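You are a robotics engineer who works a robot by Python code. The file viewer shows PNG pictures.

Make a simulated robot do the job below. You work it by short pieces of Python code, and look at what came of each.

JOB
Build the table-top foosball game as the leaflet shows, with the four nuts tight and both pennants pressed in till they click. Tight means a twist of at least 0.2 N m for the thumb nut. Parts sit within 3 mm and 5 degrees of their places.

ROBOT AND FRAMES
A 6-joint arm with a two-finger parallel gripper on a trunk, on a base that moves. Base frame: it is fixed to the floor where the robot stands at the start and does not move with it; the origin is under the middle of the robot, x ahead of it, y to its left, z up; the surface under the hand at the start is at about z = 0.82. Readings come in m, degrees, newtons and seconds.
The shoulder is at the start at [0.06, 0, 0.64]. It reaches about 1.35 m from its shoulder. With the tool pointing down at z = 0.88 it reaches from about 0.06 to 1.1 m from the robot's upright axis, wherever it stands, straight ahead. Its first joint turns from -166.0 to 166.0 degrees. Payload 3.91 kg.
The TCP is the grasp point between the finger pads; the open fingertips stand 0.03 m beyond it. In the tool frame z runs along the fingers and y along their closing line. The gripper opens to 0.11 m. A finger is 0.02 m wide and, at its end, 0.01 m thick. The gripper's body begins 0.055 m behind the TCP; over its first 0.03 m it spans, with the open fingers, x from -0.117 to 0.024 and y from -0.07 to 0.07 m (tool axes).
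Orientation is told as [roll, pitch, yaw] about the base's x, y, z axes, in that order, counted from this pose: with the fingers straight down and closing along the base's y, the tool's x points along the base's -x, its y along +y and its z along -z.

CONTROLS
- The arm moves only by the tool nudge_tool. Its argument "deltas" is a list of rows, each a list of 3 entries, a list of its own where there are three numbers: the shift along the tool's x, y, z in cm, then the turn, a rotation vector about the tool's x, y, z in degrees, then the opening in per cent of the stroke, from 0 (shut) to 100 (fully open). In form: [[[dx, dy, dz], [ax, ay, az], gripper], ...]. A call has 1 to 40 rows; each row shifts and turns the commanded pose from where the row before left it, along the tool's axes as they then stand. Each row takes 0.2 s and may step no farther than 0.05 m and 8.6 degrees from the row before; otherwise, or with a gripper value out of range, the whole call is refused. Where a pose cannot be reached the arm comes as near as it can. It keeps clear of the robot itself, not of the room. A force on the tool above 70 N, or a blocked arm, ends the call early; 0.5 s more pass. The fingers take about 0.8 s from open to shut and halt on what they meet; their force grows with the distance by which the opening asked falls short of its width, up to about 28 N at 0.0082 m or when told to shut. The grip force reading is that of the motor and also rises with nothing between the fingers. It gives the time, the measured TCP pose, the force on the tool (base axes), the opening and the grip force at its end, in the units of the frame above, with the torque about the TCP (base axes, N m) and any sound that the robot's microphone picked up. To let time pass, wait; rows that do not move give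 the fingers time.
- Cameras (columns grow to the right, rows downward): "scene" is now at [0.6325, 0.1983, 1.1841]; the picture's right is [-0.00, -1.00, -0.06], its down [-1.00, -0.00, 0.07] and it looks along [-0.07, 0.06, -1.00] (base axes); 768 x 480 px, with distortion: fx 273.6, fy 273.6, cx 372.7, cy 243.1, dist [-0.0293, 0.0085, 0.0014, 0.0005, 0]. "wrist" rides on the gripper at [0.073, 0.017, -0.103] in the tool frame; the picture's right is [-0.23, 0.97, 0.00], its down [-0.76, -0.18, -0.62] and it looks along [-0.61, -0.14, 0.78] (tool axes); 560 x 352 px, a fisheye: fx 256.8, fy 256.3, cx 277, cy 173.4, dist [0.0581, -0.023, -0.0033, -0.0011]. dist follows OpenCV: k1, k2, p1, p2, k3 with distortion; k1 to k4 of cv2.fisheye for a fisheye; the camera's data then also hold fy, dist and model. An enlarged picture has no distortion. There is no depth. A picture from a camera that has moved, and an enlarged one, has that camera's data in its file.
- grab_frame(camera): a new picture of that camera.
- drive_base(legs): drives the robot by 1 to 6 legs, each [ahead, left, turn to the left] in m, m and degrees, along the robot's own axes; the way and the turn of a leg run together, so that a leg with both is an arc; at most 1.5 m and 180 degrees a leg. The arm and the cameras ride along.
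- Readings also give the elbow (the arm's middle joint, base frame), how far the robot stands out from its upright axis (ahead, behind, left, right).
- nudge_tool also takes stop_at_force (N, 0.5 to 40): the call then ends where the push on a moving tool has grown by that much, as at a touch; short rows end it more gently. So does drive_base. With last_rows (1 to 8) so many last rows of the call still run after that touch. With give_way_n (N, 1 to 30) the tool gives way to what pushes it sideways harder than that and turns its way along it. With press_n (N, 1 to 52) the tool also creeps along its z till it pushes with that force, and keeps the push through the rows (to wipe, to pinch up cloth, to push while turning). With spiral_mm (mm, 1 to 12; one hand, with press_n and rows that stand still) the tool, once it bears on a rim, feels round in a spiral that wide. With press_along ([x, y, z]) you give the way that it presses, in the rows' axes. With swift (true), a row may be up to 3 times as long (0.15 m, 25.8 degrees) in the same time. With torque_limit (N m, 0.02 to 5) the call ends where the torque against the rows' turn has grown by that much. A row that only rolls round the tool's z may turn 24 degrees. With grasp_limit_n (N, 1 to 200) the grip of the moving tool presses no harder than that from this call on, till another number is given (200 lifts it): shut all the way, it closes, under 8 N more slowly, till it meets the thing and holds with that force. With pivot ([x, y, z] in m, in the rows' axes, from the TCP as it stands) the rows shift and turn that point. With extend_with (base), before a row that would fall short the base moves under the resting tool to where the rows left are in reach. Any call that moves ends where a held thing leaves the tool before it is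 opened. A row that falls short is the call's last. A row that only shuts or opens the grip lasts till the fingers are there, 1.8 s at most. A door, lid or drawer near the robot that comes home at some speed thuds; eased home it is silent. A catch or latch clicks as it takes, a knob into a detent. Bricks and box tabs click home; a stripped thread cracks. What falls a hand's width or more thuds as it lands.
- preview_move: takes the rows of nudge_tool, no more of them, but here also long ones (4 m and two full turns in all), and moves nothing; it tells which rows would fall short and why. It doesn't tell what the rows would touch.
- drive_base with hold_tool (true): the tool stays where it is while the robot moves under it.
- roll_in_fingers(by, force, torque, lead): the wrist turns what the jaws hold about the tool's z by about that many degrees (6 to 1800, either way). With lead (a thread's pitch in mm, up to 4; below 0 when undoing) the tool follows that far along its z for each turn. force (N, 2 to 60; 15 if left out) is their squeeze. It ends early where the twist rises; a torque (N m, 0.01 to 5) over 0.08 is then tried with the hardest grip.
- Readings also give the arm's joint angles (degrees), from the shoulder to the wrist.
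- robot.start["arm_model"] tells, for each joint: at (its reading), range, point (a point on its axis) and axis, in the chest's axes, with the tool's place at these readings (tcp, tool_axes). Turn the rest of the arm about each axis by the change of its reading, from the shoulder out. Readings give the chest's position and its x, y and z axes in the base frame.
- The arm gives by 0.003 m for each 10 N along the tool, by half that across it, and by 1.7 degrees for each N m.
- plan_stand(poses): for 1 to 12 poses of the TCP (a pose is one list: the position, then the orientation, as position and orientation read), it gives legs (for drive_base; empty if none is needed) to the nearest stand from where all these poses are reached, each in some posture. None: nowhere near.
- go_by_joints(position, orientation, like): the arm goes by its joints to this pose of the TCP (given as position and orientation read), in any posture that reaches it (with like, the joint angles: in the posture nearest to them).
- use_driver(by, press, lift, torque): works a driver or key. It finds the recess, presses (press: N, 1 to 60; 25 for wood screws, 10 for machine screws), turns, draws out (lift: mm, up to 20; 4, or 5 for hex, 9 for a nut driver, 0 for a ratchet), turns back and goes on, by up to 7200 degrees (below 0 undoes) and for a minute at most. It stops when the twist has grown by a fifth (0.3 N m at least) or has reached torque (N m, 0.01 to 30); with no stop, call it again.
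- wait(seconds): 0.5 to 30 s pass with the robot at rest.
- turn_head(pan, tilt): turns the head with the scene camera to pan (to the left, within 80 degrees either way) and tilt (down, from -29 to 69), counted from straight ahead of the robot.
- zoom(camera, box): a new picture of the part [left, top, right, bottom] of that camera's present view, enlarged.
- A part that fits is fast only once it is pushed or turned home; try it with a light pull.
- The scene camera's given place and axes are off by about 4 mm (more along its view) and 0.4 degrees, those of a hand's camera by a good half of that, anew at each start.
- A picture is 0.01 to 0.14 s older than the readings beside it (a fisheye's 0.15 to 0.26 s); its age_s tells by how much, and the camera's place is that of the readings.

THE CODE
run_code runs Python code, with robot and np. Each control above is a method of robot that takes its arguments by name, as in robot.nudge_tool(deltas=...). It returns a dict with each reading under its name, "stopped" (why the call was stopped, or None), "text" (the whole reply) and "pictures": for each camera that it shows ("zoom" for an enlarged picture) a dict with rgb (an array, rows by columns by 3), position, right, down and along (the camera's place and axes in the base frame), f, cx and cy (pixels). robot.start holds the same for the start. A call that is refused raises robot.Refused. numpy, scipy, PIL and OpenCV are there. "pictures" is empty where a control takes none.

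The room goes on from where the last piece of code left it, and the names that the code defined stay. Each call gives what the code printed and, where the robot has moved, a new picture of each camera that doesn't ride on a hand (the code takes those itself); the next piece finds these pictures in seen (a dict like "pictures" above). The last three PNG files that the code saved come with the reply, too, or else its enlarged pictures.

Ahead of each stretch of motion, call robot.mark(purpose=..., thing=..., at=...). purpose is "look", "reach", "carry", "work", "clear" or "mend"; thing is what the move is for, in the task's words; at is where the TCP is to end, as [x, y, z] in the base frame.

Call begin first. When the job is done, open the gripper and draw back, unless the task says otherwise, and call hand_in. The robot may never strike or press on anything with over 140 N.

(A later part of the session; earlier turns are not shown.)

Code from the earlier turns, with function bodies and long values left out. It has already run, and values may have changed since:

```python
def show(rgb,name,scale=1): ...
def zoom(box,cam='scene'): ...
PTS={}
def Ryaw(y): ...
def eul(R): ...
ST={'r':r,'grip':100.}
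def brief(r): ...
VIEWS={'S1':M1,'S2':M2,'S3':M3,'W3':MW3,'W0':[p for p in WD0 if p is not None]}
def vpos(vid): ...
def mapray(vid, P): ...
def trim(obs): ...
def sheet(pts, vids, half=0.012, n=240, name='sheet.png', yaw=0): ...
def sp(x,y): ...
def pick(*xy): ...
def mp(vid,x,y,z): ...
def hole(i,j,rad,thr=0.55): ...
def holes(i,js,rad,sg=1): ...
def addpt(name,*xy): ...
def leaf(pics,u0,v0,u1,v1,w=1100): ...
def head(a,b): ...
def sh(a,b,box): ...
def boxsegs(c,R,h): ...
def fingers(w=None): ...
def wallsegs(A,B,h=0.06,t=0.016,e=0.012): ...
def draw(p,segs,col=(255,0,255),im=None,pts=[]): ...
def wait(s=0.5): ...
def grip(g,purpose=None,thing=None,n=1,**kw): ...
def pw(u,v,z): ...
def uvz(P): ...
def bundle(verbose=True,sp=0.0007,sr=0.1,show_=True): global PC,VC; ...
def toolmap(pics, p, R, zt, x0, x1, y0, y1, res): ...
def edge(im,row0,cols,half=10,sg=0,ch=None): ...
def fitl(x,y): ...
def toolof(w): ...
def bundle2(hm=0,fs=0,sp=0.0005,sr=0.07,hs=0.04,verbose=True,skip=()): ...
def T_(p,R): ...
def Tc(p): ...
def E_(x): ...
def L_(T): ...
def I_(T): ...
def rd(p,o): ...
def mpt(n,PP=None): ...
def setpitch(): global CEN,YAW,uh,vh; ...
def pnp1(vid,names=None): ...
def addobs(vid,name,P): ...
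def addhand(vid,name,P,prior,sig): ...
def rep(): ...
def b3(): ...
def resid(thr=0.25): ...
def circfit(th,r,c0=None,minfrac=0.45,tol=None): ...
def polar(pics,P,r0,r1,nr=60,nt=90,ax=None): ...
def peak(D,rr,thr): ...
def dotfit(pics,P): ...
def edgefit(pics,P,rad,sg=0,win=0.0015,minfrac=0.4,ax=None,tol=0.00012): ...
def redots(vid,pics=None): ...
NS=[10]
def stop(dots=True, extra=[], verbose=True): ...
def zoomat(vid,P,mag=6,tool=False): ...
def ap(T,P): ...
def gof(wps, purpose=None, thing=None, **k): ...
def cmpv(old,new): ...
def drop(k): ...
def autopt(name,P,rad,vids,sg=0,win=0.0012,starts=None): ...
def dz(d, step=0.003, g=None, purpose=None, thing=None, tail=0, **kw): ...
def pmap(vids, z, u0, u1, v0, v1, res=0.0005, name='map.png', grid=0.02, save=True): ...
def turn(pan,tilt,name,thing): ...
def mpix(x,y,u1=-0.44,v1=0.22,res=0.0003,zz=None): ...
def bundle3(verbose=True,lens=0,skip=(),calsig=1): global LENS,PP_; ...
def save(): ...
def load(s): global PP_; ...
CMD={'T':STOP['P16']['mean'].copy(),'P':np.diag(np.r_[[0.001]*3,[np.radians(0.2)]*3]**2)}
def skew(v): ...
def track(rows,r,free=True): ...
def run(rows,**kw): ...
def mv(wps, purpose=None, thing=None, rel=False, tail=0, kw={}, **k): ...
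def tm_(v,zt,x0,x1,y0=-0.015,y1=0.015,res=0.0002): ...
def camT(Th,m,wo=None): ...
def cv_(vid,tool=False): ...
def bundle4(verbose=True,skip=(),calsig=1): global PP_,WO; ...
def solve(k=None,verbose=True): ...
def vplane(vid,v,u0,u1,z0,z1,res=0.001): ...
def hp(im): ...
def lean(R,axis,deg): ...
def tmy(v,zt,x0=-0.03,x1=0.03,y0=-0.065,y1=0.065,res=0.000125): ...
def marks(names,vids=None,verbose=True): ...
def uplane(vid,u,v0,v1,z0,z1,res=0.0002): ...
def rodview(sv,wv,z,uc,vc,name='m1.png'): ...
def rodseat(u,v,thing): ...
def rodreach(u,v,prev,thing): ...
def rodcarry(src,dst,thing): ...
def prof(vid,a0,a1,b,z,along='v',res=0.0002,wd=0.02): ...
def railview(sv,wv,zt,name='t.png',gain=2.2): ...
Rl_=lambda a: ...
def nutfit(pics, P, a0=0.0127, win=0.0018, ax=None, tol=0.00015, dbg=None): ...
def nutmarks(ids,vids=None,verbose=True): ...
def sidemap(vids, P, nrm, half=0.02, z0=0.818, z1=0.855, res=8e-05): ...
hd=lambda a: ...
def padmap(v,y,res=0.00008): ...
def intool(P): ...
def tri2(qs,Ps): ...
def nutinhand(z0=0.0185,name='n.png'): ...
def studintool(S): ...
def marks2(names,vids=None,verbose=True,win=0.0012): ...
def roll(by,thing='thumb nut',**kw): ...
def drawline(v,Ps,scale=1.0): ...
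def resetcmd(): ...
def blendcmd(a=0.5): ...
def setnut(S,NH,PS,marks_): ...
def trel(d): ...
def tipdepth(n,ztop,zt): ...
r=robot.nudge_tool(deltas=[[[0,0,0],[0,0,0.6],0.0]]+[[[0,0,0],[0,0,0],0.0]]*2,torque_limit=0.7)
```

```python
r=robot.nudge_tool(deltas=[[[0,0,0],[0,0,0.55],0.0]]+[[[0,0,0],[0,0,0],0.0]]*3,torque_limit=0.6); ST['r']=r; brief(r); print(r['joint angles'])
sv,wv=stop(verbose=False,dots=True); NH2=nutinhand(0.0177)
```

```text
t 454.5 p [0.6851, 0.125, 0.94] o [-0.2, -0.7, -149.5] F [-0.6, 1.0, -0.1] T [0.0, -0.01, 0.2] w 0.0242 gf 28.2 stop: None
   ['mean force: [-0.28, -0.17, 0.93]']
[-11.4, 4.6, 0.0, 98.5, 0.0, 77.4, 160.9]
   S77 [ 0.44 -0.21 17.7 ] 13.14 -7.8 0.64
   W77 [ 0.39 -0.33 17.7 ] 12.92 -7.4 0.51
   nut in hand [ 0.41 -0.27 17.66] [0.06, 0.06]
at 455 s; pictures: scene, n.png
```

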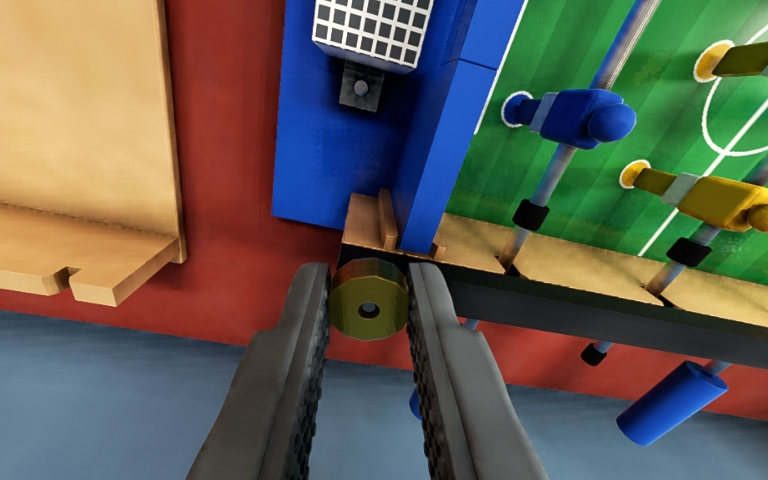

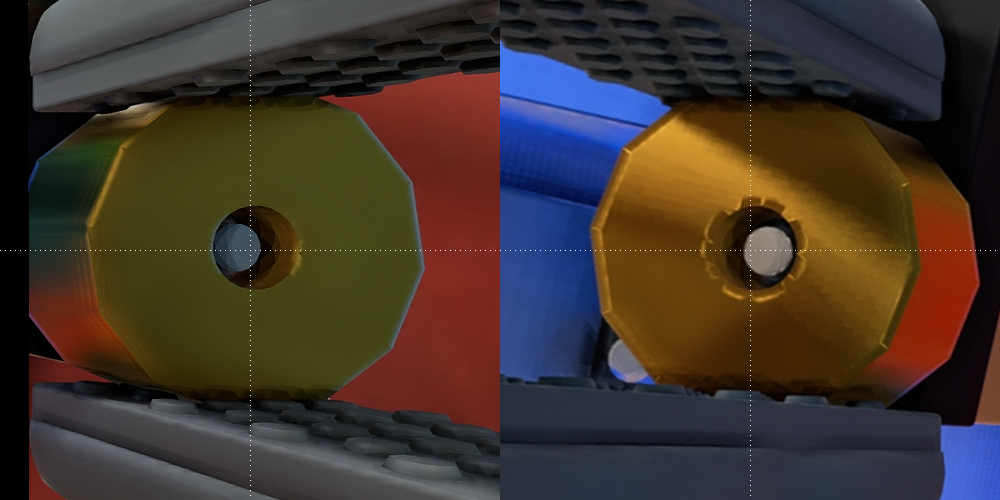

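```python
r=robot.nudge_tool(deltas=[[[0,0,0],[0,0,1.0],0.0]]*8+[[[0,0,0],[0,0,0],0.0]]*2,torque_limit=0.35); ST['r']=r; brief(r); print(r['joint angles'])
sv,wv=stop(verbose=False,dots=True); NH2=nutinhand(0.0177)
```

```text
t 458.2 p [0.6851, 0.1251, 0.94] o [-0.2, -0.7, -157.5] F [4.0, 1.8, 0.5] T [0.18, -0.03, 0.29] w 0.0245 gf 27.9 stop: None
   ['mean force: [3.49, 0.66, 1.14]']
[-11.4, 4.6, 0.0, 98.6, 0.0, 77.4, 168.9]
   S78 [ 0.37 -0.22 17.7 ] 13.15 -9.6 0.69
   W78 [ 0.19 -0.72 17.7 ] 12.72 -4.6 0.41
   nut in hand [ 0.27 -0.46 17.55] [0.24, 0.24]
at 458 s; pictures: scene, n.png
```

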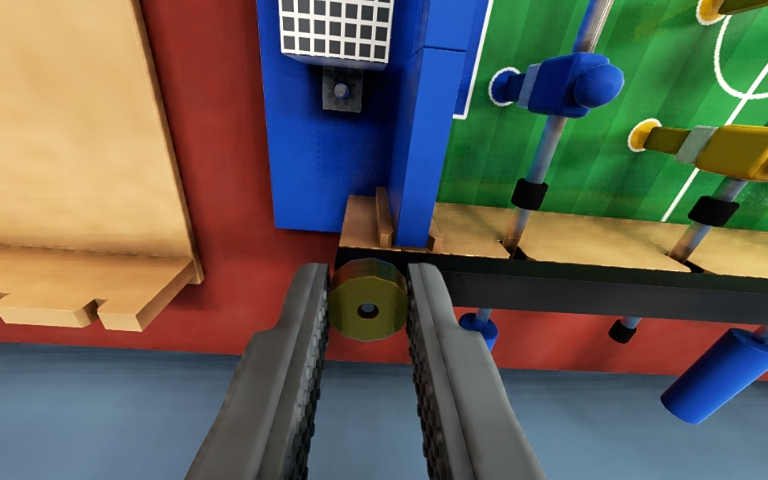

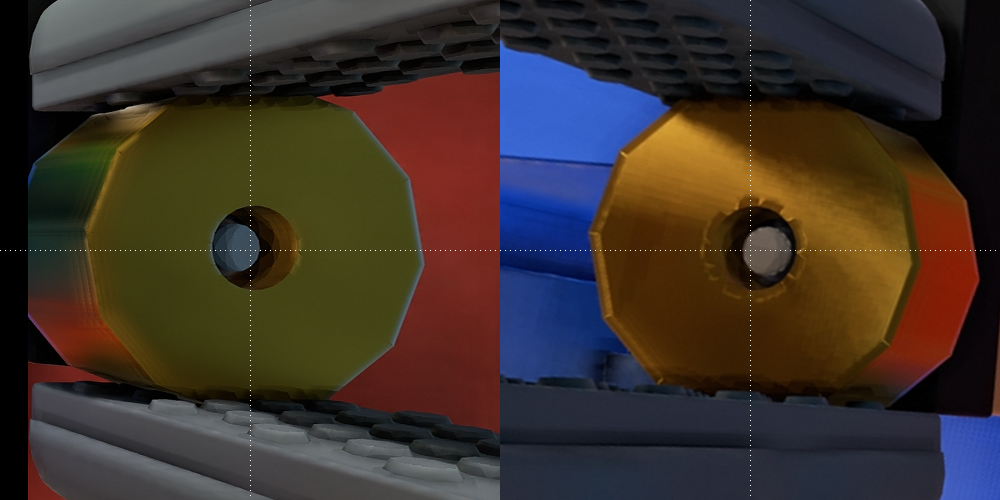

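```python
print(robot.wait(seconds=0.5)['torque'])
resetcmd(); ST['grip']=0
r=grip(35,'clear','thumb nut')
NPSI={2:20.5,3:11.3}; P=PTS['nut3']; p0=ST['T'][:3,3]
r=mv([([p0[0],p0[1],0.980],-155,35),(pw(0.12,-0.05,0.990),-75,34),(pw(0.52,-0.115,0.965),NPSI[3]-4,34),([P[0],P[1],0.925],NPSI[3],34),([P[0],P[1],0.888],NPSI[3],34)],'reach','thumb nut',blend=0.02,w=8.4)
wait(); sv,wv=stop(dots=False); nutmarks([2,3]); print(intool(P)); show(VIEWS[wv][0]['rgb'],'b.png',1)
```

```text
[-0.05, -0.15, 0.22]
t 459.3 p [0.6842, 0.1246, 0.9395] o [-0.1, -0.8, -158.1] F [0.1, -0.7, -0.7] T [0.05, 0.0, 0.02] w 0.0383 gf 0.1 stop: None
   ['mean force: [1.06, 0.53, 0.33]']
t 464.9 p [0.2569, 0.7793, 0.8848] o [0.0, 0.0, 10.7] F [-1.2, 0.4, 0.5] T [0.02, -0.02, 0.01] w 0.0383 gf 0.1 stop: None
   rows 25 err mm [ 6.6  8.6 -3.2] deg [ 0.   0.  -0.6] uvz [ 0.5726 -0.1015  0.8848] j7 65.1
t 465.4 p [0.2571, 0.7793, 0.8847] o [0.0, 0.0, 10.7] F [0.1, 0.8, -0.2] T [0.03, -0.02, -0.01] w 0.0383 gf 0.1 stop: None
   ['mean force: [0.46, 0.12, 0.29]']
S79 2 [-0.87  0.13  0.  ] [1.26000e-02 2.92222e+01 6.33300e-01] True
S79 3 [-1.22  0.05  0.  ] [1.2800e-02 1.9884e+01 7.7780e-01] True
W79 2 [-0.12 -0.02  0.  ] [1.30000e-02 2.95327e+01 7.77800e-01] True
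W79 3 [-0.02  0.08  0.  ] [1.28000e-02 1.98851e+01 6.55600e-01] True
P79 located on [('S:nut2', 0.22), ('S:nut3', 0.3), ('W:nut2', 0.14), ('W:nut3', 0.1)]
   true-mean [ 0.35 -0.22 -0.63] eul mean [ 0.03  0.02 10.73] true [ 0.02  0.08 10.71] uvz [ 0.5719 -0.1011  0.8832]
[ 8.52 -6.64 36.95]
at 465 s; pictures: scene, b.png
```

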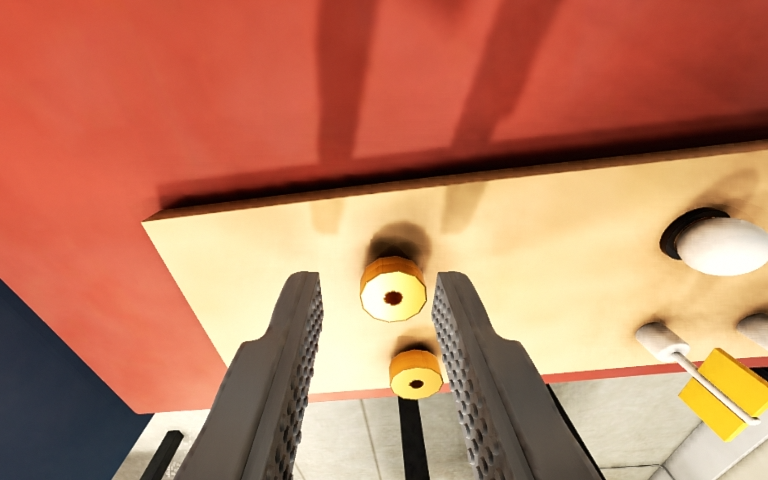

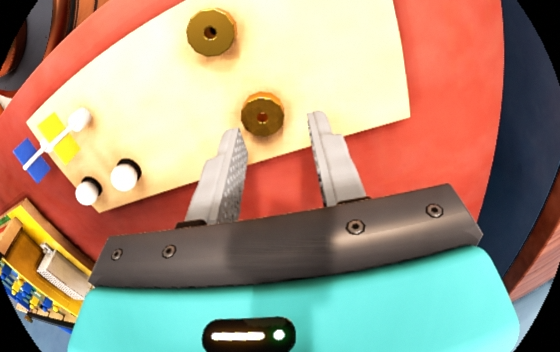

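```python
print(uvz(CMD['T'][:3,3]),eul(CMD['T'][:3,:3]))
blendcmd(0.6); CMD['T'][:3,:3]=Ryaw(10.8)@np.eye(3) if False else CMD['T'][:3,:3]
r=mv([([P[0],P[1],0.881],NPSI[3],34),([P[0],P[1],P[2]+0.0185],NPSI[3],34)],'reach','thumb nut',v=0.012,vend=0.006,blend=0.003)
wait(); sv,wv=stop(dots=False); nutmarks([2,3]); print(intool(P)); show(VIEWS[wv][0]['rgb'],'b.png',1)
```

```text
[ 0.5707 -0.1023  0.8854] [-0.11032911 -0.0699919  10.76515215]
t 466.7 p [0.2487, 0.7696, 0.8671] o [-0.1, 0.1, 11.1] F [-0.3, 0.2, 0.6] T [0.0, -0.01, 0.0] w 0.0383 gf 0.0 stop: None
   rows 3 err mm [-1.6 -1.1  2.4] deg [-0.12  0.08 -0.2 ] uvz [ 0.5658 -0.1123  0.8671] j7 65.0
t 467.2 p [0.2488, 0.7696, 0.8672] o [-0.1, 0.1, 11.1] F [0.5, -0.7, -0.3] T [-0.01, -0.01, 0.02] w 0.0383 gf 0.0 stop: None
   ['mean force: [-0.08, -0.11, -0.13]']
S80 2 [-0.44  0.17  0.  ] [1.25000e-02 2.95457e+01 6.55600e-01] True
S80 3 [-0.94  0.02  0.  ] [1.27000e-02 1.98211e+01 7.33300e-01] True
W80 2 [-0.01  0.03  0.  ] [1.30000e-02 2.95872e+01 8.33300e-01] True
W80 3 [-0.08 -0.03  0.  ] [1.28000e-02 1.97177e+01 5.55600e-01] True
P80 located on [('S:nut2', 0.18), ('S:nut3', 0.3), ('W:nut2', 0.17), ('W:nut3', 0.15)]
   true-mean [ 0.24 -0.11 -0.32] eul mean [-0.04  0.08 11.17] true [-0.05  0.13 11.19] uvz [ 0.5653 -0.1112  0.8666]
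[-0.77  1.15 20.35]
at 467 s; pictures: scene, b.png
```

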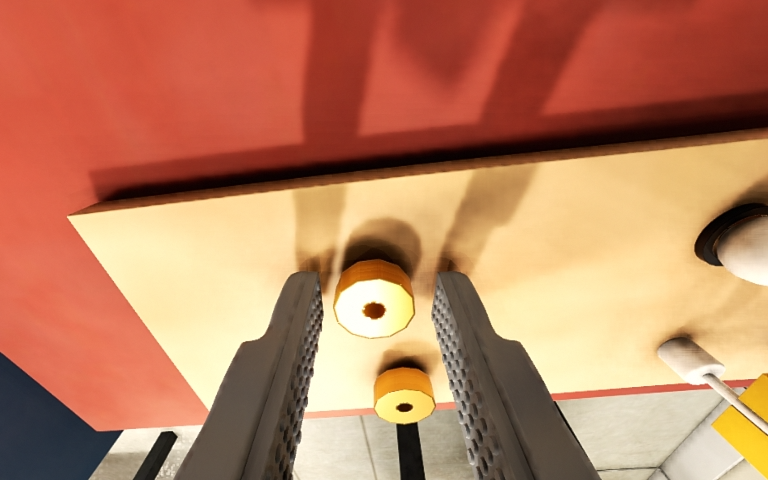

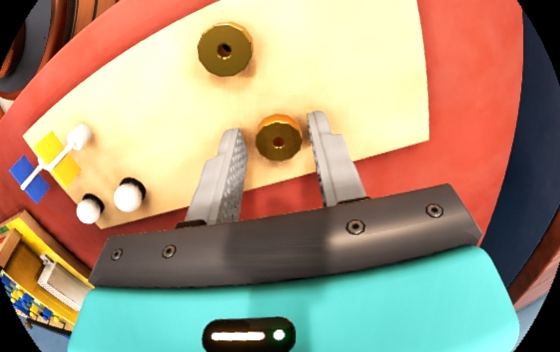

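```python
robot.mark(purpose='reach',thing='thumb nut',at=(P+[0,0,0.0183]).round(4).tolist())
r=run([[[-0.06,0.08,0.19],[0,0,0],31],[[0,0,0],[0,0,0],30],[[0,0,0],[0,0,0],0]])
S=PTS['sYN']; PS=NPSI[3]
if 0.022<r['grip_width']<0.027:
    r=mv([([P[0],P[1],0.905],PS,0),(pw(0.50,-0.11,0.980),PS,0),(pw(0.22,-0.108,0.988),PS,0),([S[0],S[1],0.979],PS,0)],'carry','thumb nut',blend=0.025)
    wait(); sv,wv=stop(verbose=False); marks2(['sYN','yH','sYF']); NH=nutinhand(0.0183); print(intool(S)); studintool(S)
    show(VIEWS[wv][0]['rgb'],'b.png',2)
```

```text
t 468.1 p [0.2516, 0.7694, 0.8651] o [-0.1, 0.2, 11.1] F [-0.8, 0.5, 1.9] T [0.0, -0.02, 0.0] w 0.0257 gf 27.9 stop: None
   ['mean force: [0.32, 0.23, 0.6]']
t 471.3 p [0.369, 0.3997, 0.9794] o [-0.2, 0.2, 11.1] F [0.6, -0.4, -0.6] T [-0.01, 0.04, 0.01] w 0.0257 gf 27.8 stop: None
   rows 13 err mm [-1.5 -3.8  0.4] deg [-0.24  0.16 -0.2 ] uvz [ 0.1769 -0.1106  0.9794] j7 41.1
t 471.8 p [0.369, 0.3996, 0.9794] o [-0.2, 0.2, 11.1] F [0.2, 0.1, 0.0] T [0.03, 0.02, 0.0] w 0.0257 gf 27.3 stop: None
   ['mean force: [0.03, 0.36, -0.41]']
P81 located on [('W:Y2a', 0.12), ('W:B3c', 0.04), ('W:Y3c', 0.04), ('W:B2b', 0.09), ('S:sYN', 0.07), ('W:yH', 0.17)]
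   true-mean [ 0.29  0.58 -0.03] eul mean [-0.14  0.17 11.19] true [-0.11  0.21 11.2 ] uvz [ 0.1774 -0.1097  0.9797]
   S81 [-0.26 -0.11 18.3 ] 12.51 -9.3 0.61
   W81 [ 0.35 -0.16 18.3 ] 12.76 -10.4 0.62
   nut in hand [ 0.12 -0.17 18.68] [0.04, 0.04]
[-1.57  2.9  59.39]
   S81 [-1.55  2.96 59.39] [0.002  0.9556]
   W81 [-1.76  2.92 59.39] [0.0019 0.6111]
   stud in tool [-1.67  2.95 59.18] [0.01, 0.01]
at 472 s; pictures: scene, n.png, b.png
```

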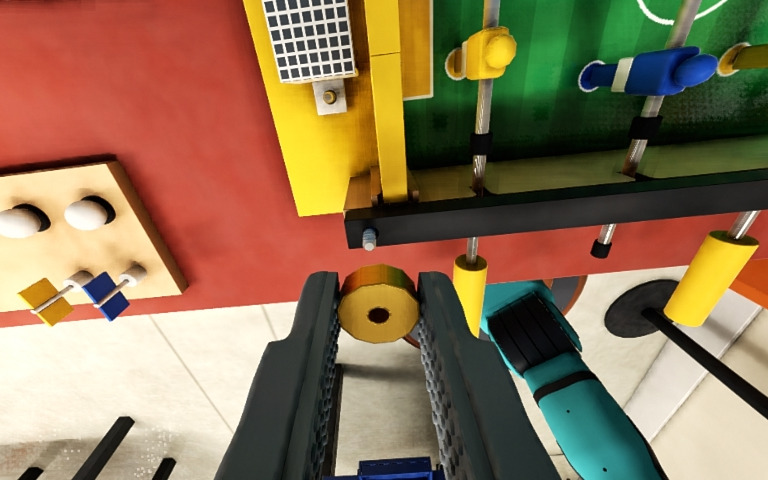

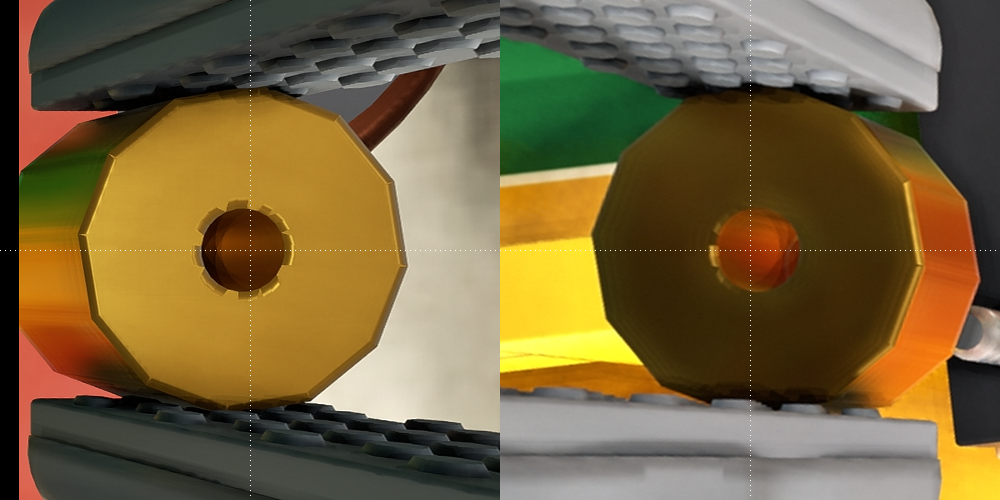

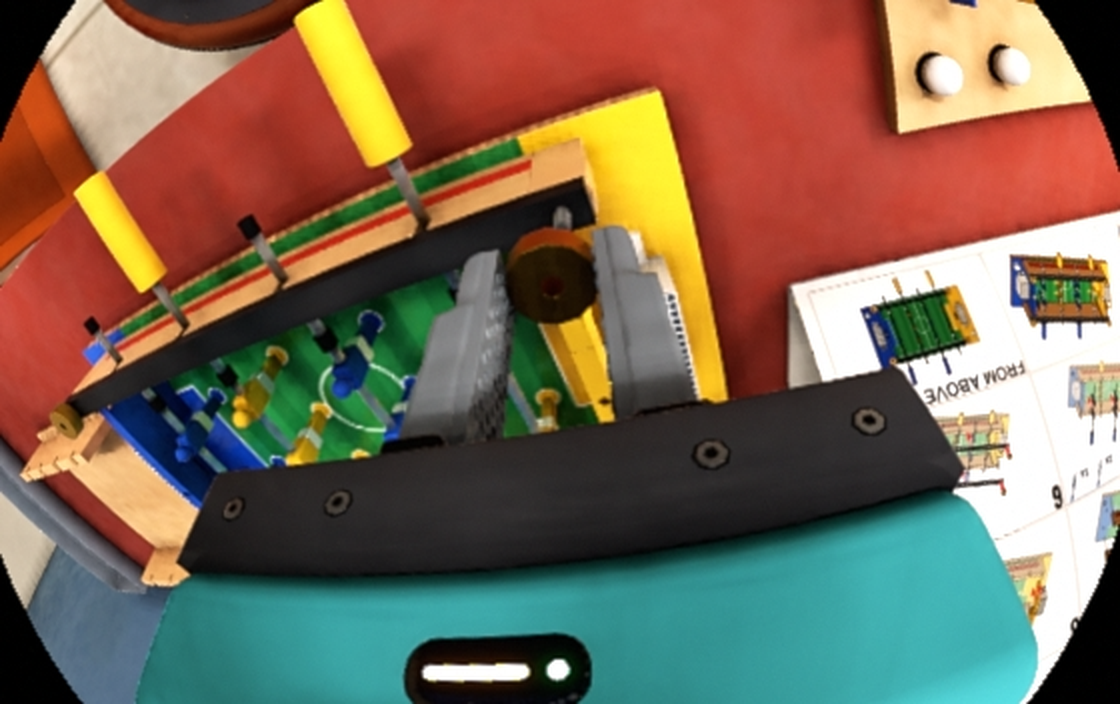

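```python
def hovernut(S,NH,PS,marks_):
    print(uvz(CMD['T'][:3,3]),uvz(ST['T'][:3,3]),eul(CMD['T'][:3,:3]))
    blendcmd(0.5)
    off=Ryaw(PS)@np.array([NH[0],NH[1],0]); TG=np.array([S[0]-off[0],S[1]-off[1],0]); zc=S[2]+NH[2]+0.0142
    r=mv([(TG+[0,0,0.967],PS,0),(TG+[0,0,zc+0.003],PS,0)],'carry','thumb nut',v=0.012,vend=0.004,blend=0.004)
    wait(); stop(verbose=False); marks2(marks_); print('stud',intool(S),'nut',np.round(NH*1e3,2))
hovernut(S,NH,PS,['yH','sYF'])
z=zoom([310,210,438,300]); show(z['rgb'],'a.png')
```

```text
[ 0.1792 -0.1088  0.9792] [ 0.1774 -0.1097  0.9797] [-0.01187482  0.02381943 11.25919188]
t 473.1 p [0.3707, 0.402, 0.9557] o [-0.2, 0.2, 11.1] F [0.8, 0.3, -0.9] T [0.03, 0.01, -0.01] w 0.0257 gf 28.1 stop: None
   rows 4 err mm [ 0.1 -1.7 -0.5] deg [-0.24  0.16 -0.2 ] uvz [ 0.1785 -0.1083  0.9557] j7 41.2
t 473.6 p [0.3708, 0.4017, 0.9556] o [-0.2, 0.2, 11.1] F [-1.0, 0.5, -1.2] T [0.01, 0.03, -0.03] w 0.0257 gf 27.3 stop: None
   ['mean force: [0.06, 0.04, -0.6]']
P82 located on [('W:Y2a', 0.03), ('W:B3c', 0.02), ('W:Y3c', 0.02)]
   true-mean [-0.07  0.59  0.26] eul mean [-0.13  0.23 11.21] true [-0.12  0.23 11.21] uvz [ 0.1794 -0.1074  0.9561]
stud [ 0.54  0.62 35.75] nut [ 0.12 -0.17 18.68]
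at 474 s; pictures: scene, a.png
```

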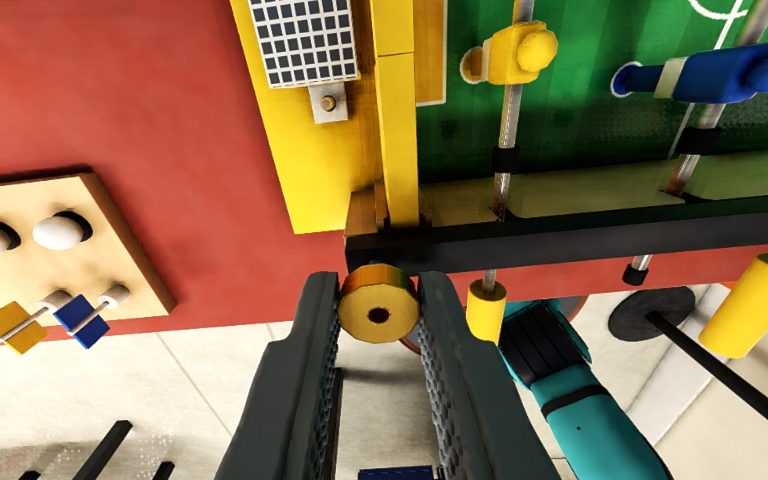

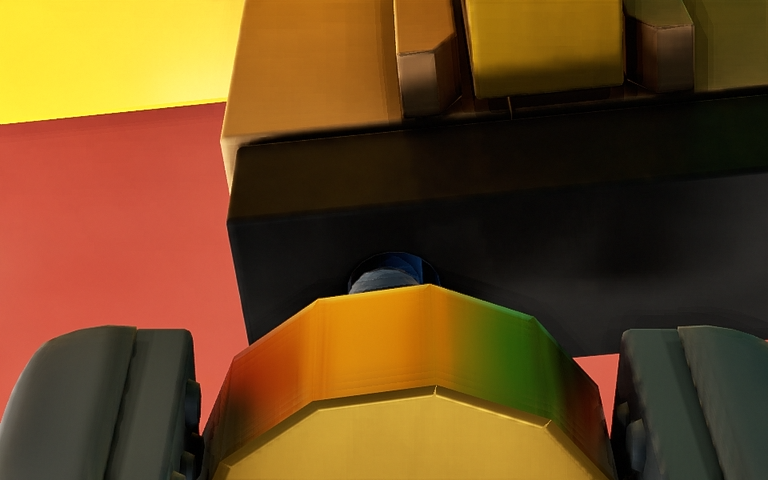

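```python
def lowernut(S,NH,marks_,a=0.6):
    s=ap(I_(ST['T']),S); e=(s-NH)*100; d=e[2]-0.6+0.2   # cm to go: tip ends 6 mm under the nut's top, plus 2 mm
    robot.mark(purpose='carry',thing='thumb nut',at=[round(float(S[0]),4),round(float(S[1]),4),round(float(S[2]+0.006+NH[2]),4)])
    n=int(np.ceil(d/0.17))
    r=run([[[a*e[0],a*e[1],d/n],[0,0,0],0]]+[[[0,0,d/n],[0,0,0],0]]*(n-1),stop_at_force=6)
    wait(); stop(verbose=False); marks2(marks_); print(intool(S)); return nutinhand(NH[2])
NH2=lowernut(S,NH,['yH','sYF'])
```

```text
t 475.9 p [0.3706, 0.4029, 0.9458] o [-0.2, 0.2, 11.1] F [-0.1, 0.1, -2.4] T [-0.01, 0.01, 0.01] w 0.0255 gf 28.1 stop: stopped in row 8: the force on the tool changed by as much as was asked; the commanded pose now lies on the row's line, as far along as the tool got
   ["stopped in row 8: the force on the tool changed by as much as was asked; the commanded pose now lies on the row's line, as far along as the tool got"]
t 476.4 p [0.3706, 0.4029, 0.9458] o [-0.2, 0.2, 11.1] F [-0.4, 2.1, -3.3] T [0.01, -0.01, -0.01] w 0.0255 gf 28.6 stop: None
   ['mean force: [-0.6, 1.09, -1.7]']
   true-mean [0. 0. 0.] eul mean [-0.12  0.16 11.2 ] true [-0.12  0.16 11.2 ] uvz [ 0.1798 -0.1076  0.9458]
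[ 0.31  0.22 25.51]
   S83 [-1.000e-02 -2.000e-01  1.868e+01] 12.52 -11.5 0.56
   W83 [ 0.33 -0.14 18.68] 12.75 -11.3 0.66
   nut in hand [ 0.2  -0.19 18.89] [0.02, 0.02]
at 476 s; pictures: scene, n.png
```

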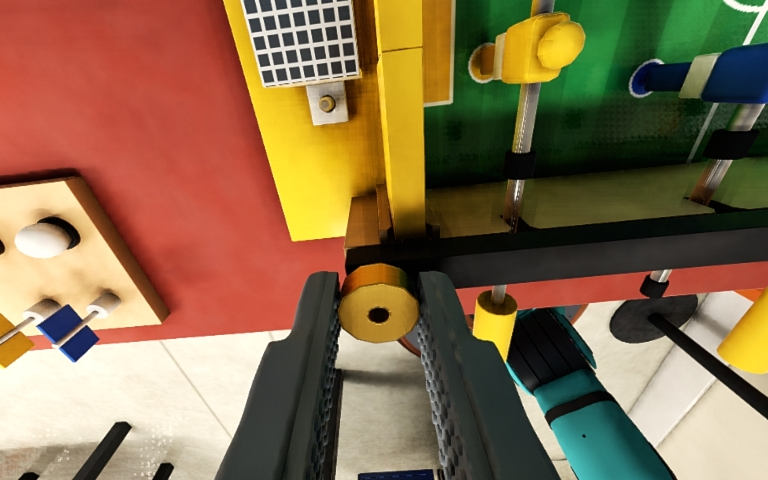

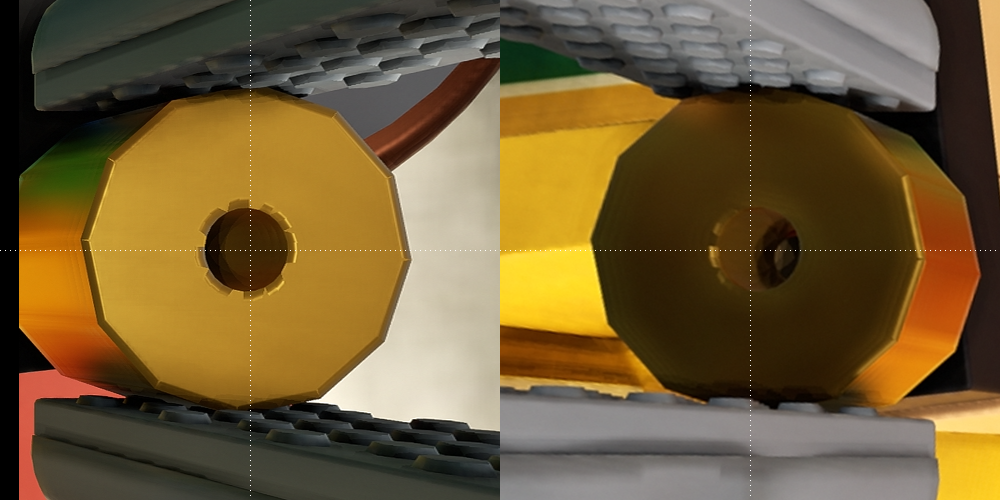

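```python
def spin(a,g,rate=24,lead=0.0,dz0=0.0):
    n=int(np.ceil(abs(a)/rate+0.999)) if abs(a)>rate else 2
    w=np.ones(n); w[0]=w[-1]=0.5; w=w/w.sum()*a
    return [[[0,0,float(x/360*lead*0.1+(dz0*100 if i==0 else 0))],[0,0,float(x)],float(g)] for i,x in enumerate(w)]
def raw(rows,**kw):
    r=robot.nudge_tool(deltas=rows,**kw); ST['r']=r; ST['grip']=rows[-1][2]
    print('t',r['time'],'p',r['position'],'o',r['orientation'],'F',r['force'],'T',r['torque'],'w',r['grip_width'],'j7',r['joint angles'][-1],r['stopped'] or ''); return r
j7=lambda: ST['r']['joint angles'][-1]
def fwd(a,rate=24,lead=1.0,tl=0.15,close=True,dz0=0.0):
    return raw(([[[0,0,0],[0,0,0],0.0]] if close else [])+spin(a,0,rate,lead,dz0),torque_limit=tl)
def back(a): return raw([[[0,0,0],[0,0,0],32.0]]+spin(-a,32))
robot.mark(purpose='work',thing='thumb nut',at=[round(float(S[0]),4),round(float(S[1]),4),0.9415])
r=fwd(160-j7(),rate=16,close=False,dz0=0.0006)
if not r['stopped']:
    back(288); r=fwd(288)
sv,wv=stop(verbose=False); marks2(['yH','sYF']); print(intool(S)); NH2=nutinhand(0.0187); print('nut top',uvz(ap(ST['T'],NH2)))
```

```text
t 478.7 p [0.3705, 0.4022, 0.946] o [0.0, -0.2, -107.5] F [-5.0, -3.4, -2.7] T [0.05, -0.02, 0.0] w 0.0242 j7 160.1 
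t 483.2 p [0.3698, 0.4039, 0.9456] o [-0.2, 0.0, -179.2] F [0.1, 0.3, 0.3] T [0.01, 0.03, 0.01] w 0.0349 j7 -128.3 
t 486.9 p [0.371, 0.4033, 0.945] o [0.1, -0.1, -107.6] F [1.3, 1.7, 0.5] T [-0.03, -0.03, 0.04] w 0.0262 j7 160.1 
P84 located on [('W:B3a', 0.21), ('W:Y3a', 0.43), ('S:yH', 0.13), ('S:sYF', 0.61), ('W:yH', 0.63)]
   true-mean [ 0.54  0.02 -0.4 ] eul mean [ 1.1000e-01 -9.0000e-02 -1.0753e+02] true [ 1.2000e-01  1.0000e-02 -1.0723e+02] uvz [ 0.1798 -0.107   0.9439]
[-0.4  -0.98 23.57]
   S84 [-0.56 -0.13 18.7 ] 12.86 -3.6 0.63
   W84 [ 0.64 -0.18 18.7 ] 12.87 -3.3 0.44
   nut in hand [ 0.18 -0.22 19.48] [0.07, 0.07]
nut top [ 0.18   -0.1071  0.9244]
at 487 s; pictures: scene, n.png
```

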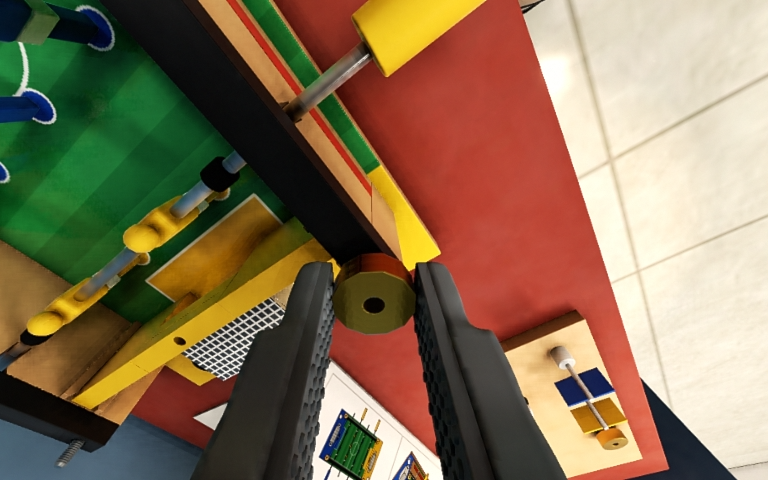

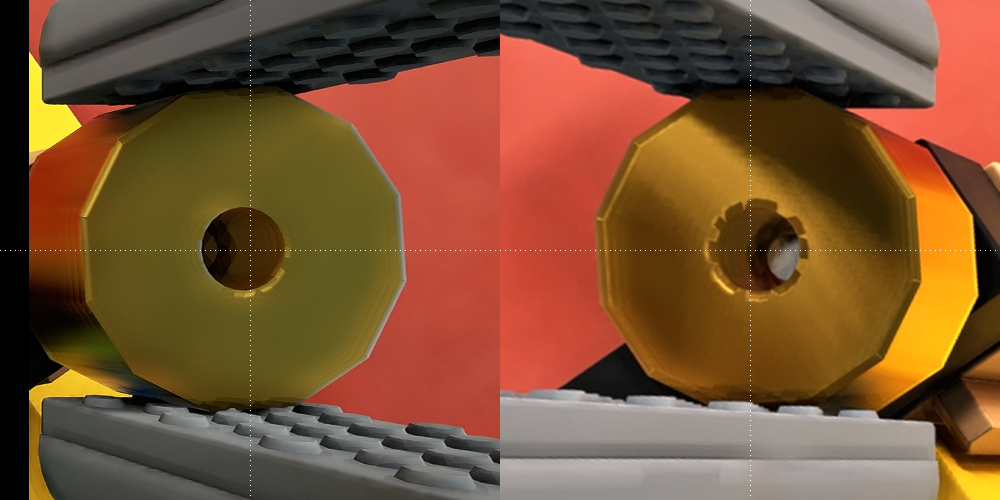

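```python
def back(a,dz0=0.0): return raw([[[0,0,0],[0,0,0],32.0]]+spin(-a,32,dz0=dz0))
for i in range(3):
    back(288,0.0008 if i==0 else 0); r=fwd(288 if i<2 else 200)
    if r['stopped']: break
wait(); sv,wv=stop(verbose=False); marks2(['yH','sYF']); print(intool(S)); NH2=nutinhand(0.0187); print('nut top',uvz(ap(ST['T'],NH2)))
tipdepth(NS[0],NH2[2],NH2[2]+0.0022)
```

```text
t 490.5 p [0.3703, 0.4029, 0.9422] o [-0.1, 0.3, -179.3] F [0.3, 0.1, -0.6] T [-0.01, 0.01, -0.02] w 0.0348 j7 -128.2 
t 494.2 p [0.3698, 0.4027, 0.9433] o [0.3, 0.3, -107.3] F [-2.0, 4.4, -0.3] T [0.01, -0.05, 0.05] w 0.0242 j7 159.9 
t 498.3 p [0.3704, 0.4031, 0.9424] o [0.2, 0.2, -179.4] F [-0.6, 0.0, 1.1] T [0.0, -0.01, -0.02] w 0.0355 j7 -128.1 
t 501.9 p [0.3694, 0.4029, 0.9426] o [0.1, 0.0, -107.4] F [-3.4, 0.2, 0.5] T [0.02, -0.07, 0.01] w 0.0257 j7 160.0 
t 505.6 p [0.3714, 0.4037, 0.9418] o [-0.2, 0.1, -179.2] F [0.1, 0.6, 0.3] T [-0.04, 0.01, -0.02] w 0.0347 j7 -128.2 
t 508.8 p [0.369, 0.403, 0.9413] o [0.0, 0.0, -19.5] F [-3.1, 0.5, -0.2] T [0.01, 0.1, 0.03] w 0.0254 j7 72.1 
t 509.3 p [0.369, 0.403, 0.9413] o [0.1, 0.0, -19.5] F [-2.5, 0.6, -0.6] T [0.0, 0.13, 0.04] w 0.0254 gf 28.5 stop: None
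   ['mean force: [-3.33, 0.62, 0.1]']
   true-mean [0. 0. 0.] eul mean [  0.16  -0.04 -19.58] true [  0.16  -0.04 -19.58] uvz [ 0.1806 -0.1089  0.9411]
[-1.04  0.04 20.82]
   S85 [ 0.31 -0.13 18.7 ] 13.16 -1.2 0.68
   W85 [-1.35 -0.3  18.7 ] 12.86 -1.2 0.64
   nut in hand [-0.71 -0.11 17.66] [0.04, 0.04]
nut top [ 0.1801 -0.1084  0.9235]
   S85 (array([-0.93, -0.07, 19.86]), np.float64(1.96), np.float64(0.71)) [-0.72 -0.07 17.66]
   W85 (array([-0.2 , -0.08, 19.86]), np.float64(2.04), np.float64(0.82)) [-0.71 -0.16 17.66]
85 tip [-0.48 -0.12 20.33] [0.02, 0.02] top [-0.71 -0.11 17.66] depth 2.67
at 509 s; pictures: scene, n.png
```

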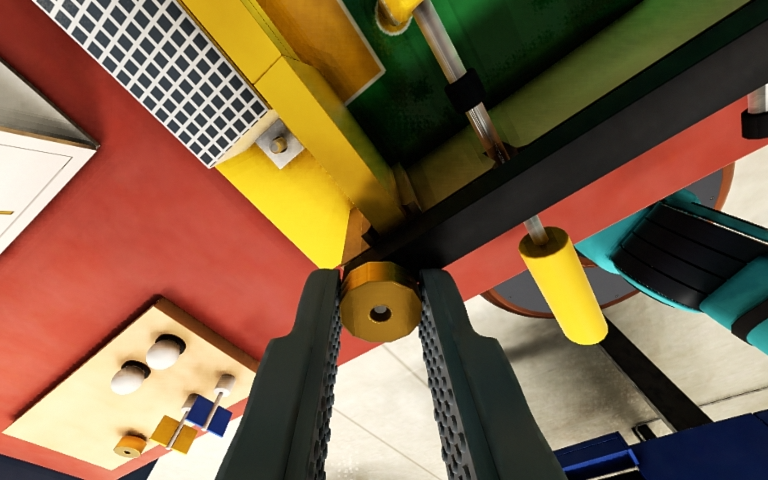

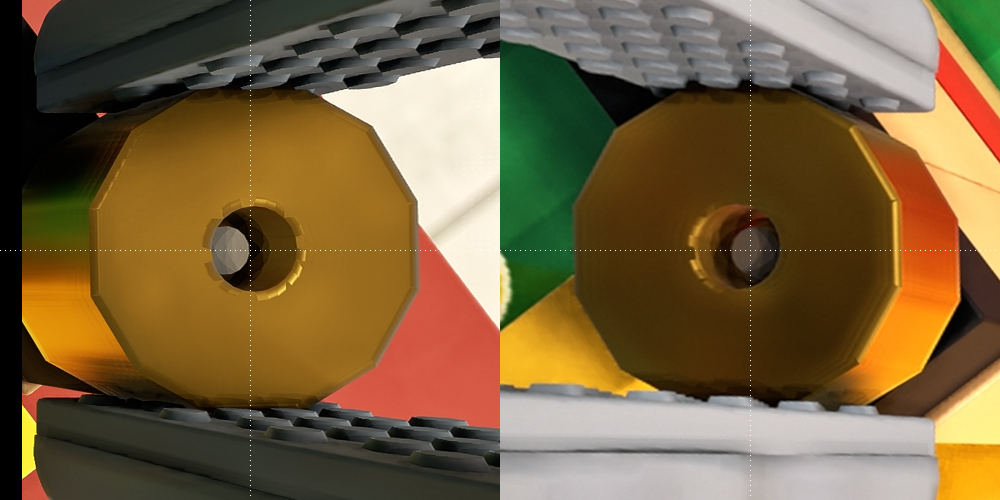

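```python
r=fwd(88,close=False)
if not r['stopped']:
    back(300); r=fwd(205)
if not r['stopped']:
    r=fwd(95,rate=5,close=False,tl=0.13)
sv,wv=stop(verbose=False,dots=False); NH2=nutinhand(0.0177); tipdepth(NS[0],NH2[2],NH2[2]+0.0017)
```

```text
t 510.9 p [0.3694, 0.4026, 0.9411] o [0.1, 0.0, -107.4] F [-3.6, -4.8, -0.6] T [0.02, 0.01, 0.03] w 0.0242 j7 160.0 
t 515.2 p [0.3698, 0.4029, 0.9408] o [-0.2, 0.1, -167.4] F [-0.8, 0.6, 0.1] T [0.01, 0.02, -0.01] w 0.0352 j7 -140.2 
t 518.1 p [0.37, 0.4034, 0.9406] o [0.3, 0.2, 9.1] F [0.6, 1.3, 0.2] T [0.05, -0.09, -0.05] w 0.026 j7 43.2 stopped in row 11: the torque grew by the amount asked; the commanded pose is now the measured one
   S86 [ 0.44 -0.25 17.7 ] 12.59 -4.1 0.6
   W86 [ 0.57 -0.17 17.7 ] 13.0 -5.6 0.6
   nut in hand [ 0.52 -0.21 17.78] [0.03, 0.03]
   S86 (array([ 0.24, -0.08, 19.48]), np.float64(1.94), np.float64(0.97)) [ 0.52 -0.24 17.78]
   W86 (array([ 0.51, -0.12, 19.48]), np.float64(1.98), np.float64(0.99)) [ 0.52 -0.18 17.78]
86 tip [ 0.41 -0.11 19.65] [0.03, 0.03] top [ 0.52 -0.21 17.78] depth 1.87
at 518 s; pictures: scene, n.png
```

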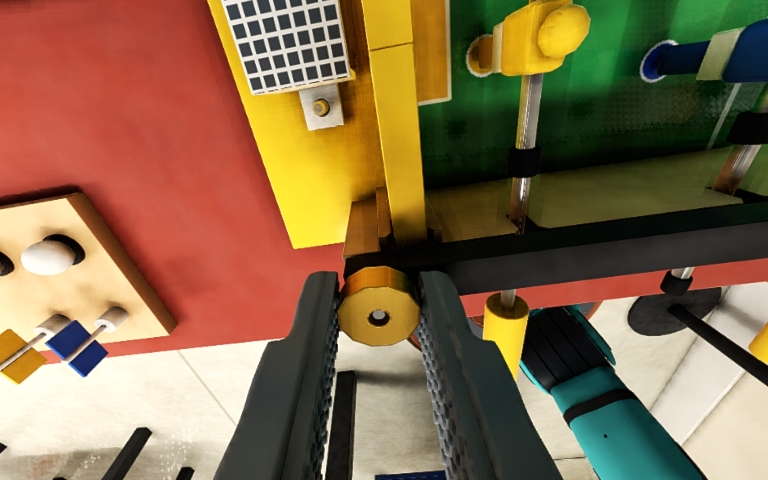

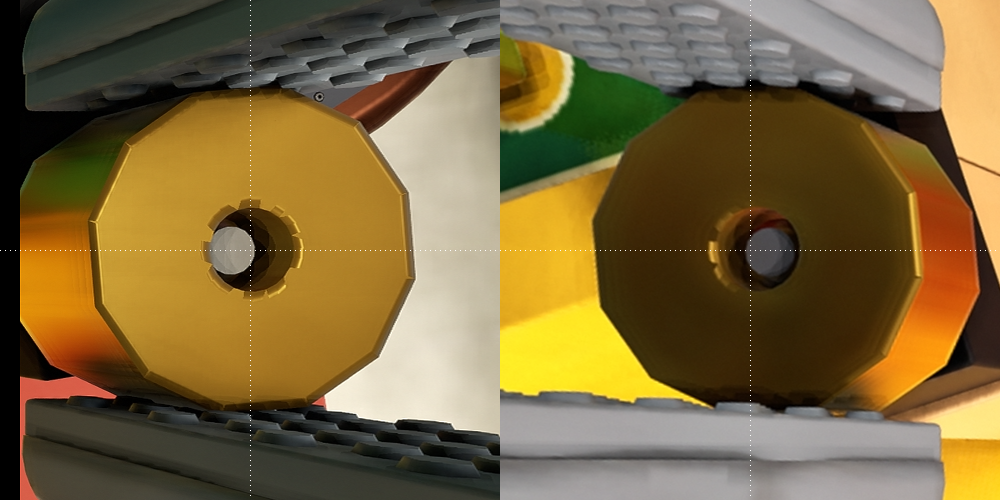

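```python
def tighten(goal=0.33,step=25,jmax=168):
    while j7()+8<jmax:
        a=min(step,jmax-j7()); n=int(np.ceil(a/5))
        r=raw([[[0,0,0],[0,0,a/n],0.0]]*n,torque_limit=0.5)
        T=r['torque'][2]
        if r['stopped'] or T>=goal: return r
        if T>0.2: step=12
    return r
r=tighten()
sv,wv=stop(verbose=False,dots=False); NH2=nutinhand(0.0177); tipdepth(NS[0],NH2[2],NH2[2]+0.0017)
```

```text
t 519.7 p [0.3698, 0.4033, 0.9404] o [0.2, 0.4, -13.5] F [-2.5, 0.8, 1.0] T [-0.01, -0.01, 0.18] w 0.0243 j7 65.7 
t 521.2 p [0.3698, 0.4031, 0.9405] o [0.0, 0.5, -38.0] F [0.7, 2.2, -0.8] T [0.04, 0.0, 0.55] w 0.0244 j7 90.1 
   S87 [ 0.08 -0.15 17.7 ] 12.85 5.2 0.64
   W87 [-1.00e-02 -1.40e-01  1.77e+01] 12.77 6.2 0.49
   nut in hand [ 0.03 -0.14 17.65] [0.01, 0.01]
   S87 (array([ 0.12, -0.07, 19.35]), np.float64(1.94), np.float64(0.89)) [ 0.03 -0.15 17.65]
   W87 (array([ 0.37, -0.12, 19.35]), np.float64(1.97), np.float64(0.94)) [ 0.03 -0.13 17.65]
87 tip [ 0.28 -0.11 19.51] [0.03, 0.03] top [ 0.03 -0.14 17.65] depth 1.86
at 521 s; pictures: scene, n.png
```

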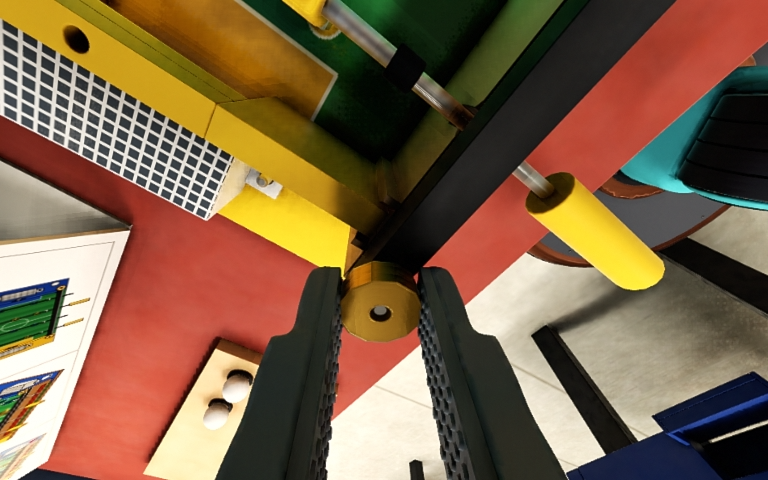

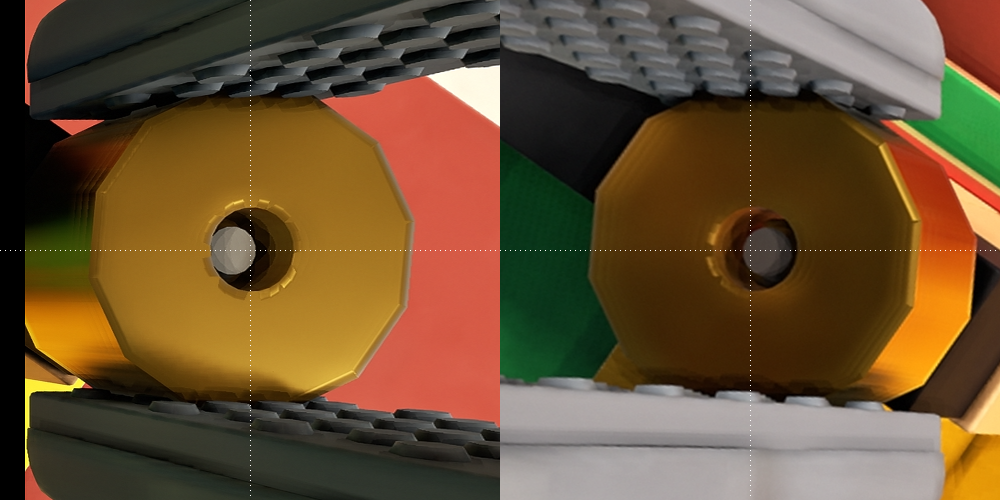

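```python
print(ST['r']['text'][-300:])
r=grip(35,'clear','thumb nut')
sv,wv=stop(verbose=False,dots=False); resetcmd()
P=PTS['nut2']; p0=ST['T'][:3,3]
r=mv([([p0[0],p0[1],0.980],-36,35),(pw(0.51,-0.16,0.965),NPSI[2]-4,34),([P[0],P[1],0.925],NPSI[2],34),([P[0],P[1],0.888],NPSI[2],34)],'reach','thumb nut',blend=0.02,w=8.4)
wait(); sv,wv=stop(dots=False); nutmarks([2]); print(intool(P)); show(VIEWS[wv][0]['rgb'],'b.png',1)
```

```text
06]
joints allow a turn about the tool's z of: [80.0, -260.0]
robot x, y, heading: [0.0021, 0.0012, -0.0]
stands out: [0.478, 0.305, 0.486, 0.305]
chest position: [0.0614, 0.0003, 0.6387]
chest axes: [[1.0, 0.0001, -0.0019], [-0.0001, 1.0, -0.0014], [0.0019, 0.0014, 1.0]]
head pan, tilt: [0.0, 30.1]
t 521.9 p [0.3694, 0.401, 0.9413] o [-0.1, 0.5, -38.9] F [0.4, -1.0, 0.5] T [0.03, -0.03, 0.04] w 0.0384 gf 0.1 stop: None
   ['mean force: [0.07, 0.78, -0.6]']
t 525.1 p [0.1966, 0.7461, 0.8875] o [-0.1, 0.0, 20.7] F [-0.1, -1.2, -0.3] T [0.03, 0.01, 0.0] w 0.0384 gf 0.1 stop: None
   rows 13 err mm [-1.  -0.4 -0.5] deg [-0.09 -0.04  0.2 ] uvz [ 0.5593 -0.1691  0.8875] j7 59.2
t 525.6 p [0.1967, 0.7461, 0.8873] o [-0.1, 0.0, 20.6] F [-0.1, 0.5, -1.0] T [0.0, -0.03, 0.01] w 0.0384 gf 0.1 stop: None
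   ['mean force: [0.03, -0.08, -0.31]']
S89 2 [-0.62 -0.63  0.  ] [1.27000e-02 2.93805e+01 5.88900e-01] True
W89 2 [ 0.35 -0.53  0.  ] [1.28000e-02 2.99554e+01 5.88900e-01] True
P89 located on [('S:nut2', 0.09), ('W:nut2', 0.09)]
   true-mean [ 0.08  0.49 -0.75] eul mean [-0.13 -0.07 20.62] true [-0.13 -0.07 20.63] uvz [ 0.5601 -0.169   0.8857]
[-0.95 -0.63 39.62]
at 526 s; pictures: scene, b.png
```

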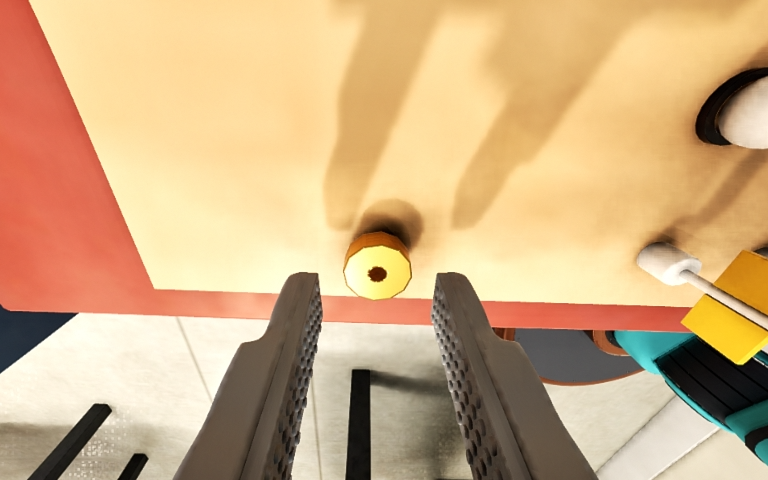

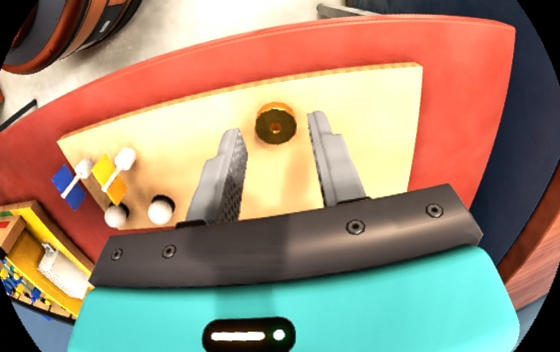

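```python
blendcmd(0.5)
r=mv([([P[0],P[1],P[2]+0.0183],NPSI[2],34)],'reach','thumb nut',v=0.012,vend=0.006)
wait(); sv,wv=stop(dots=False); nutmarks([2]); print(intool(P)); show(VIEWS[wv][0]['rgb'],'b.png',1)
```

```text
t 526.5 p [0.1971, 0.7477, 0.8655] o [-0.1, 0.0, 20.6] F [0.4, -0.2, -0.4] T [-0.02, -0.02, 0.05] w 0.0384 gf 0.1 stop: None
   rows 3 err mm [-0.5  1.2  1.2] deg [-0.09 -0.04  0.1 ] uvz [ 0.5607 -0.1681  0.8655] j7 59.1
t 527.0 p [0.1972, 0.7475, 0.8655] o [-0.1, 0.0, 20.6] F [0.2, 0.5, -0.1] T [0.0, 0.02, 0.0] w 0.0384 gf 0.0 stop: None
   ['mean force: [0.06, 0.05, -0.13]']
S90 2 [-0.59  0.46  0.  ] [1.26000e-02 2.96552e+01 6.55600e-01] True
W90 2 [0.91 0.65 0.  ] [1.29000e-02 2.94012e+01 6.11100e-01] True
P90 located on [('S:nut2', 0.14), ('W:nut2', 0.13)]
   true-mean [-0.3  -0.69 -0.92] eul mean [-0.13 -0.11 20.66] true [-0.13 -0.11 20.67] uvz [ 0.5597 -0.1677  0.8642]
[ 0.29 -0.22 18.15]
at 527 s; pictures: scene, b.png
```

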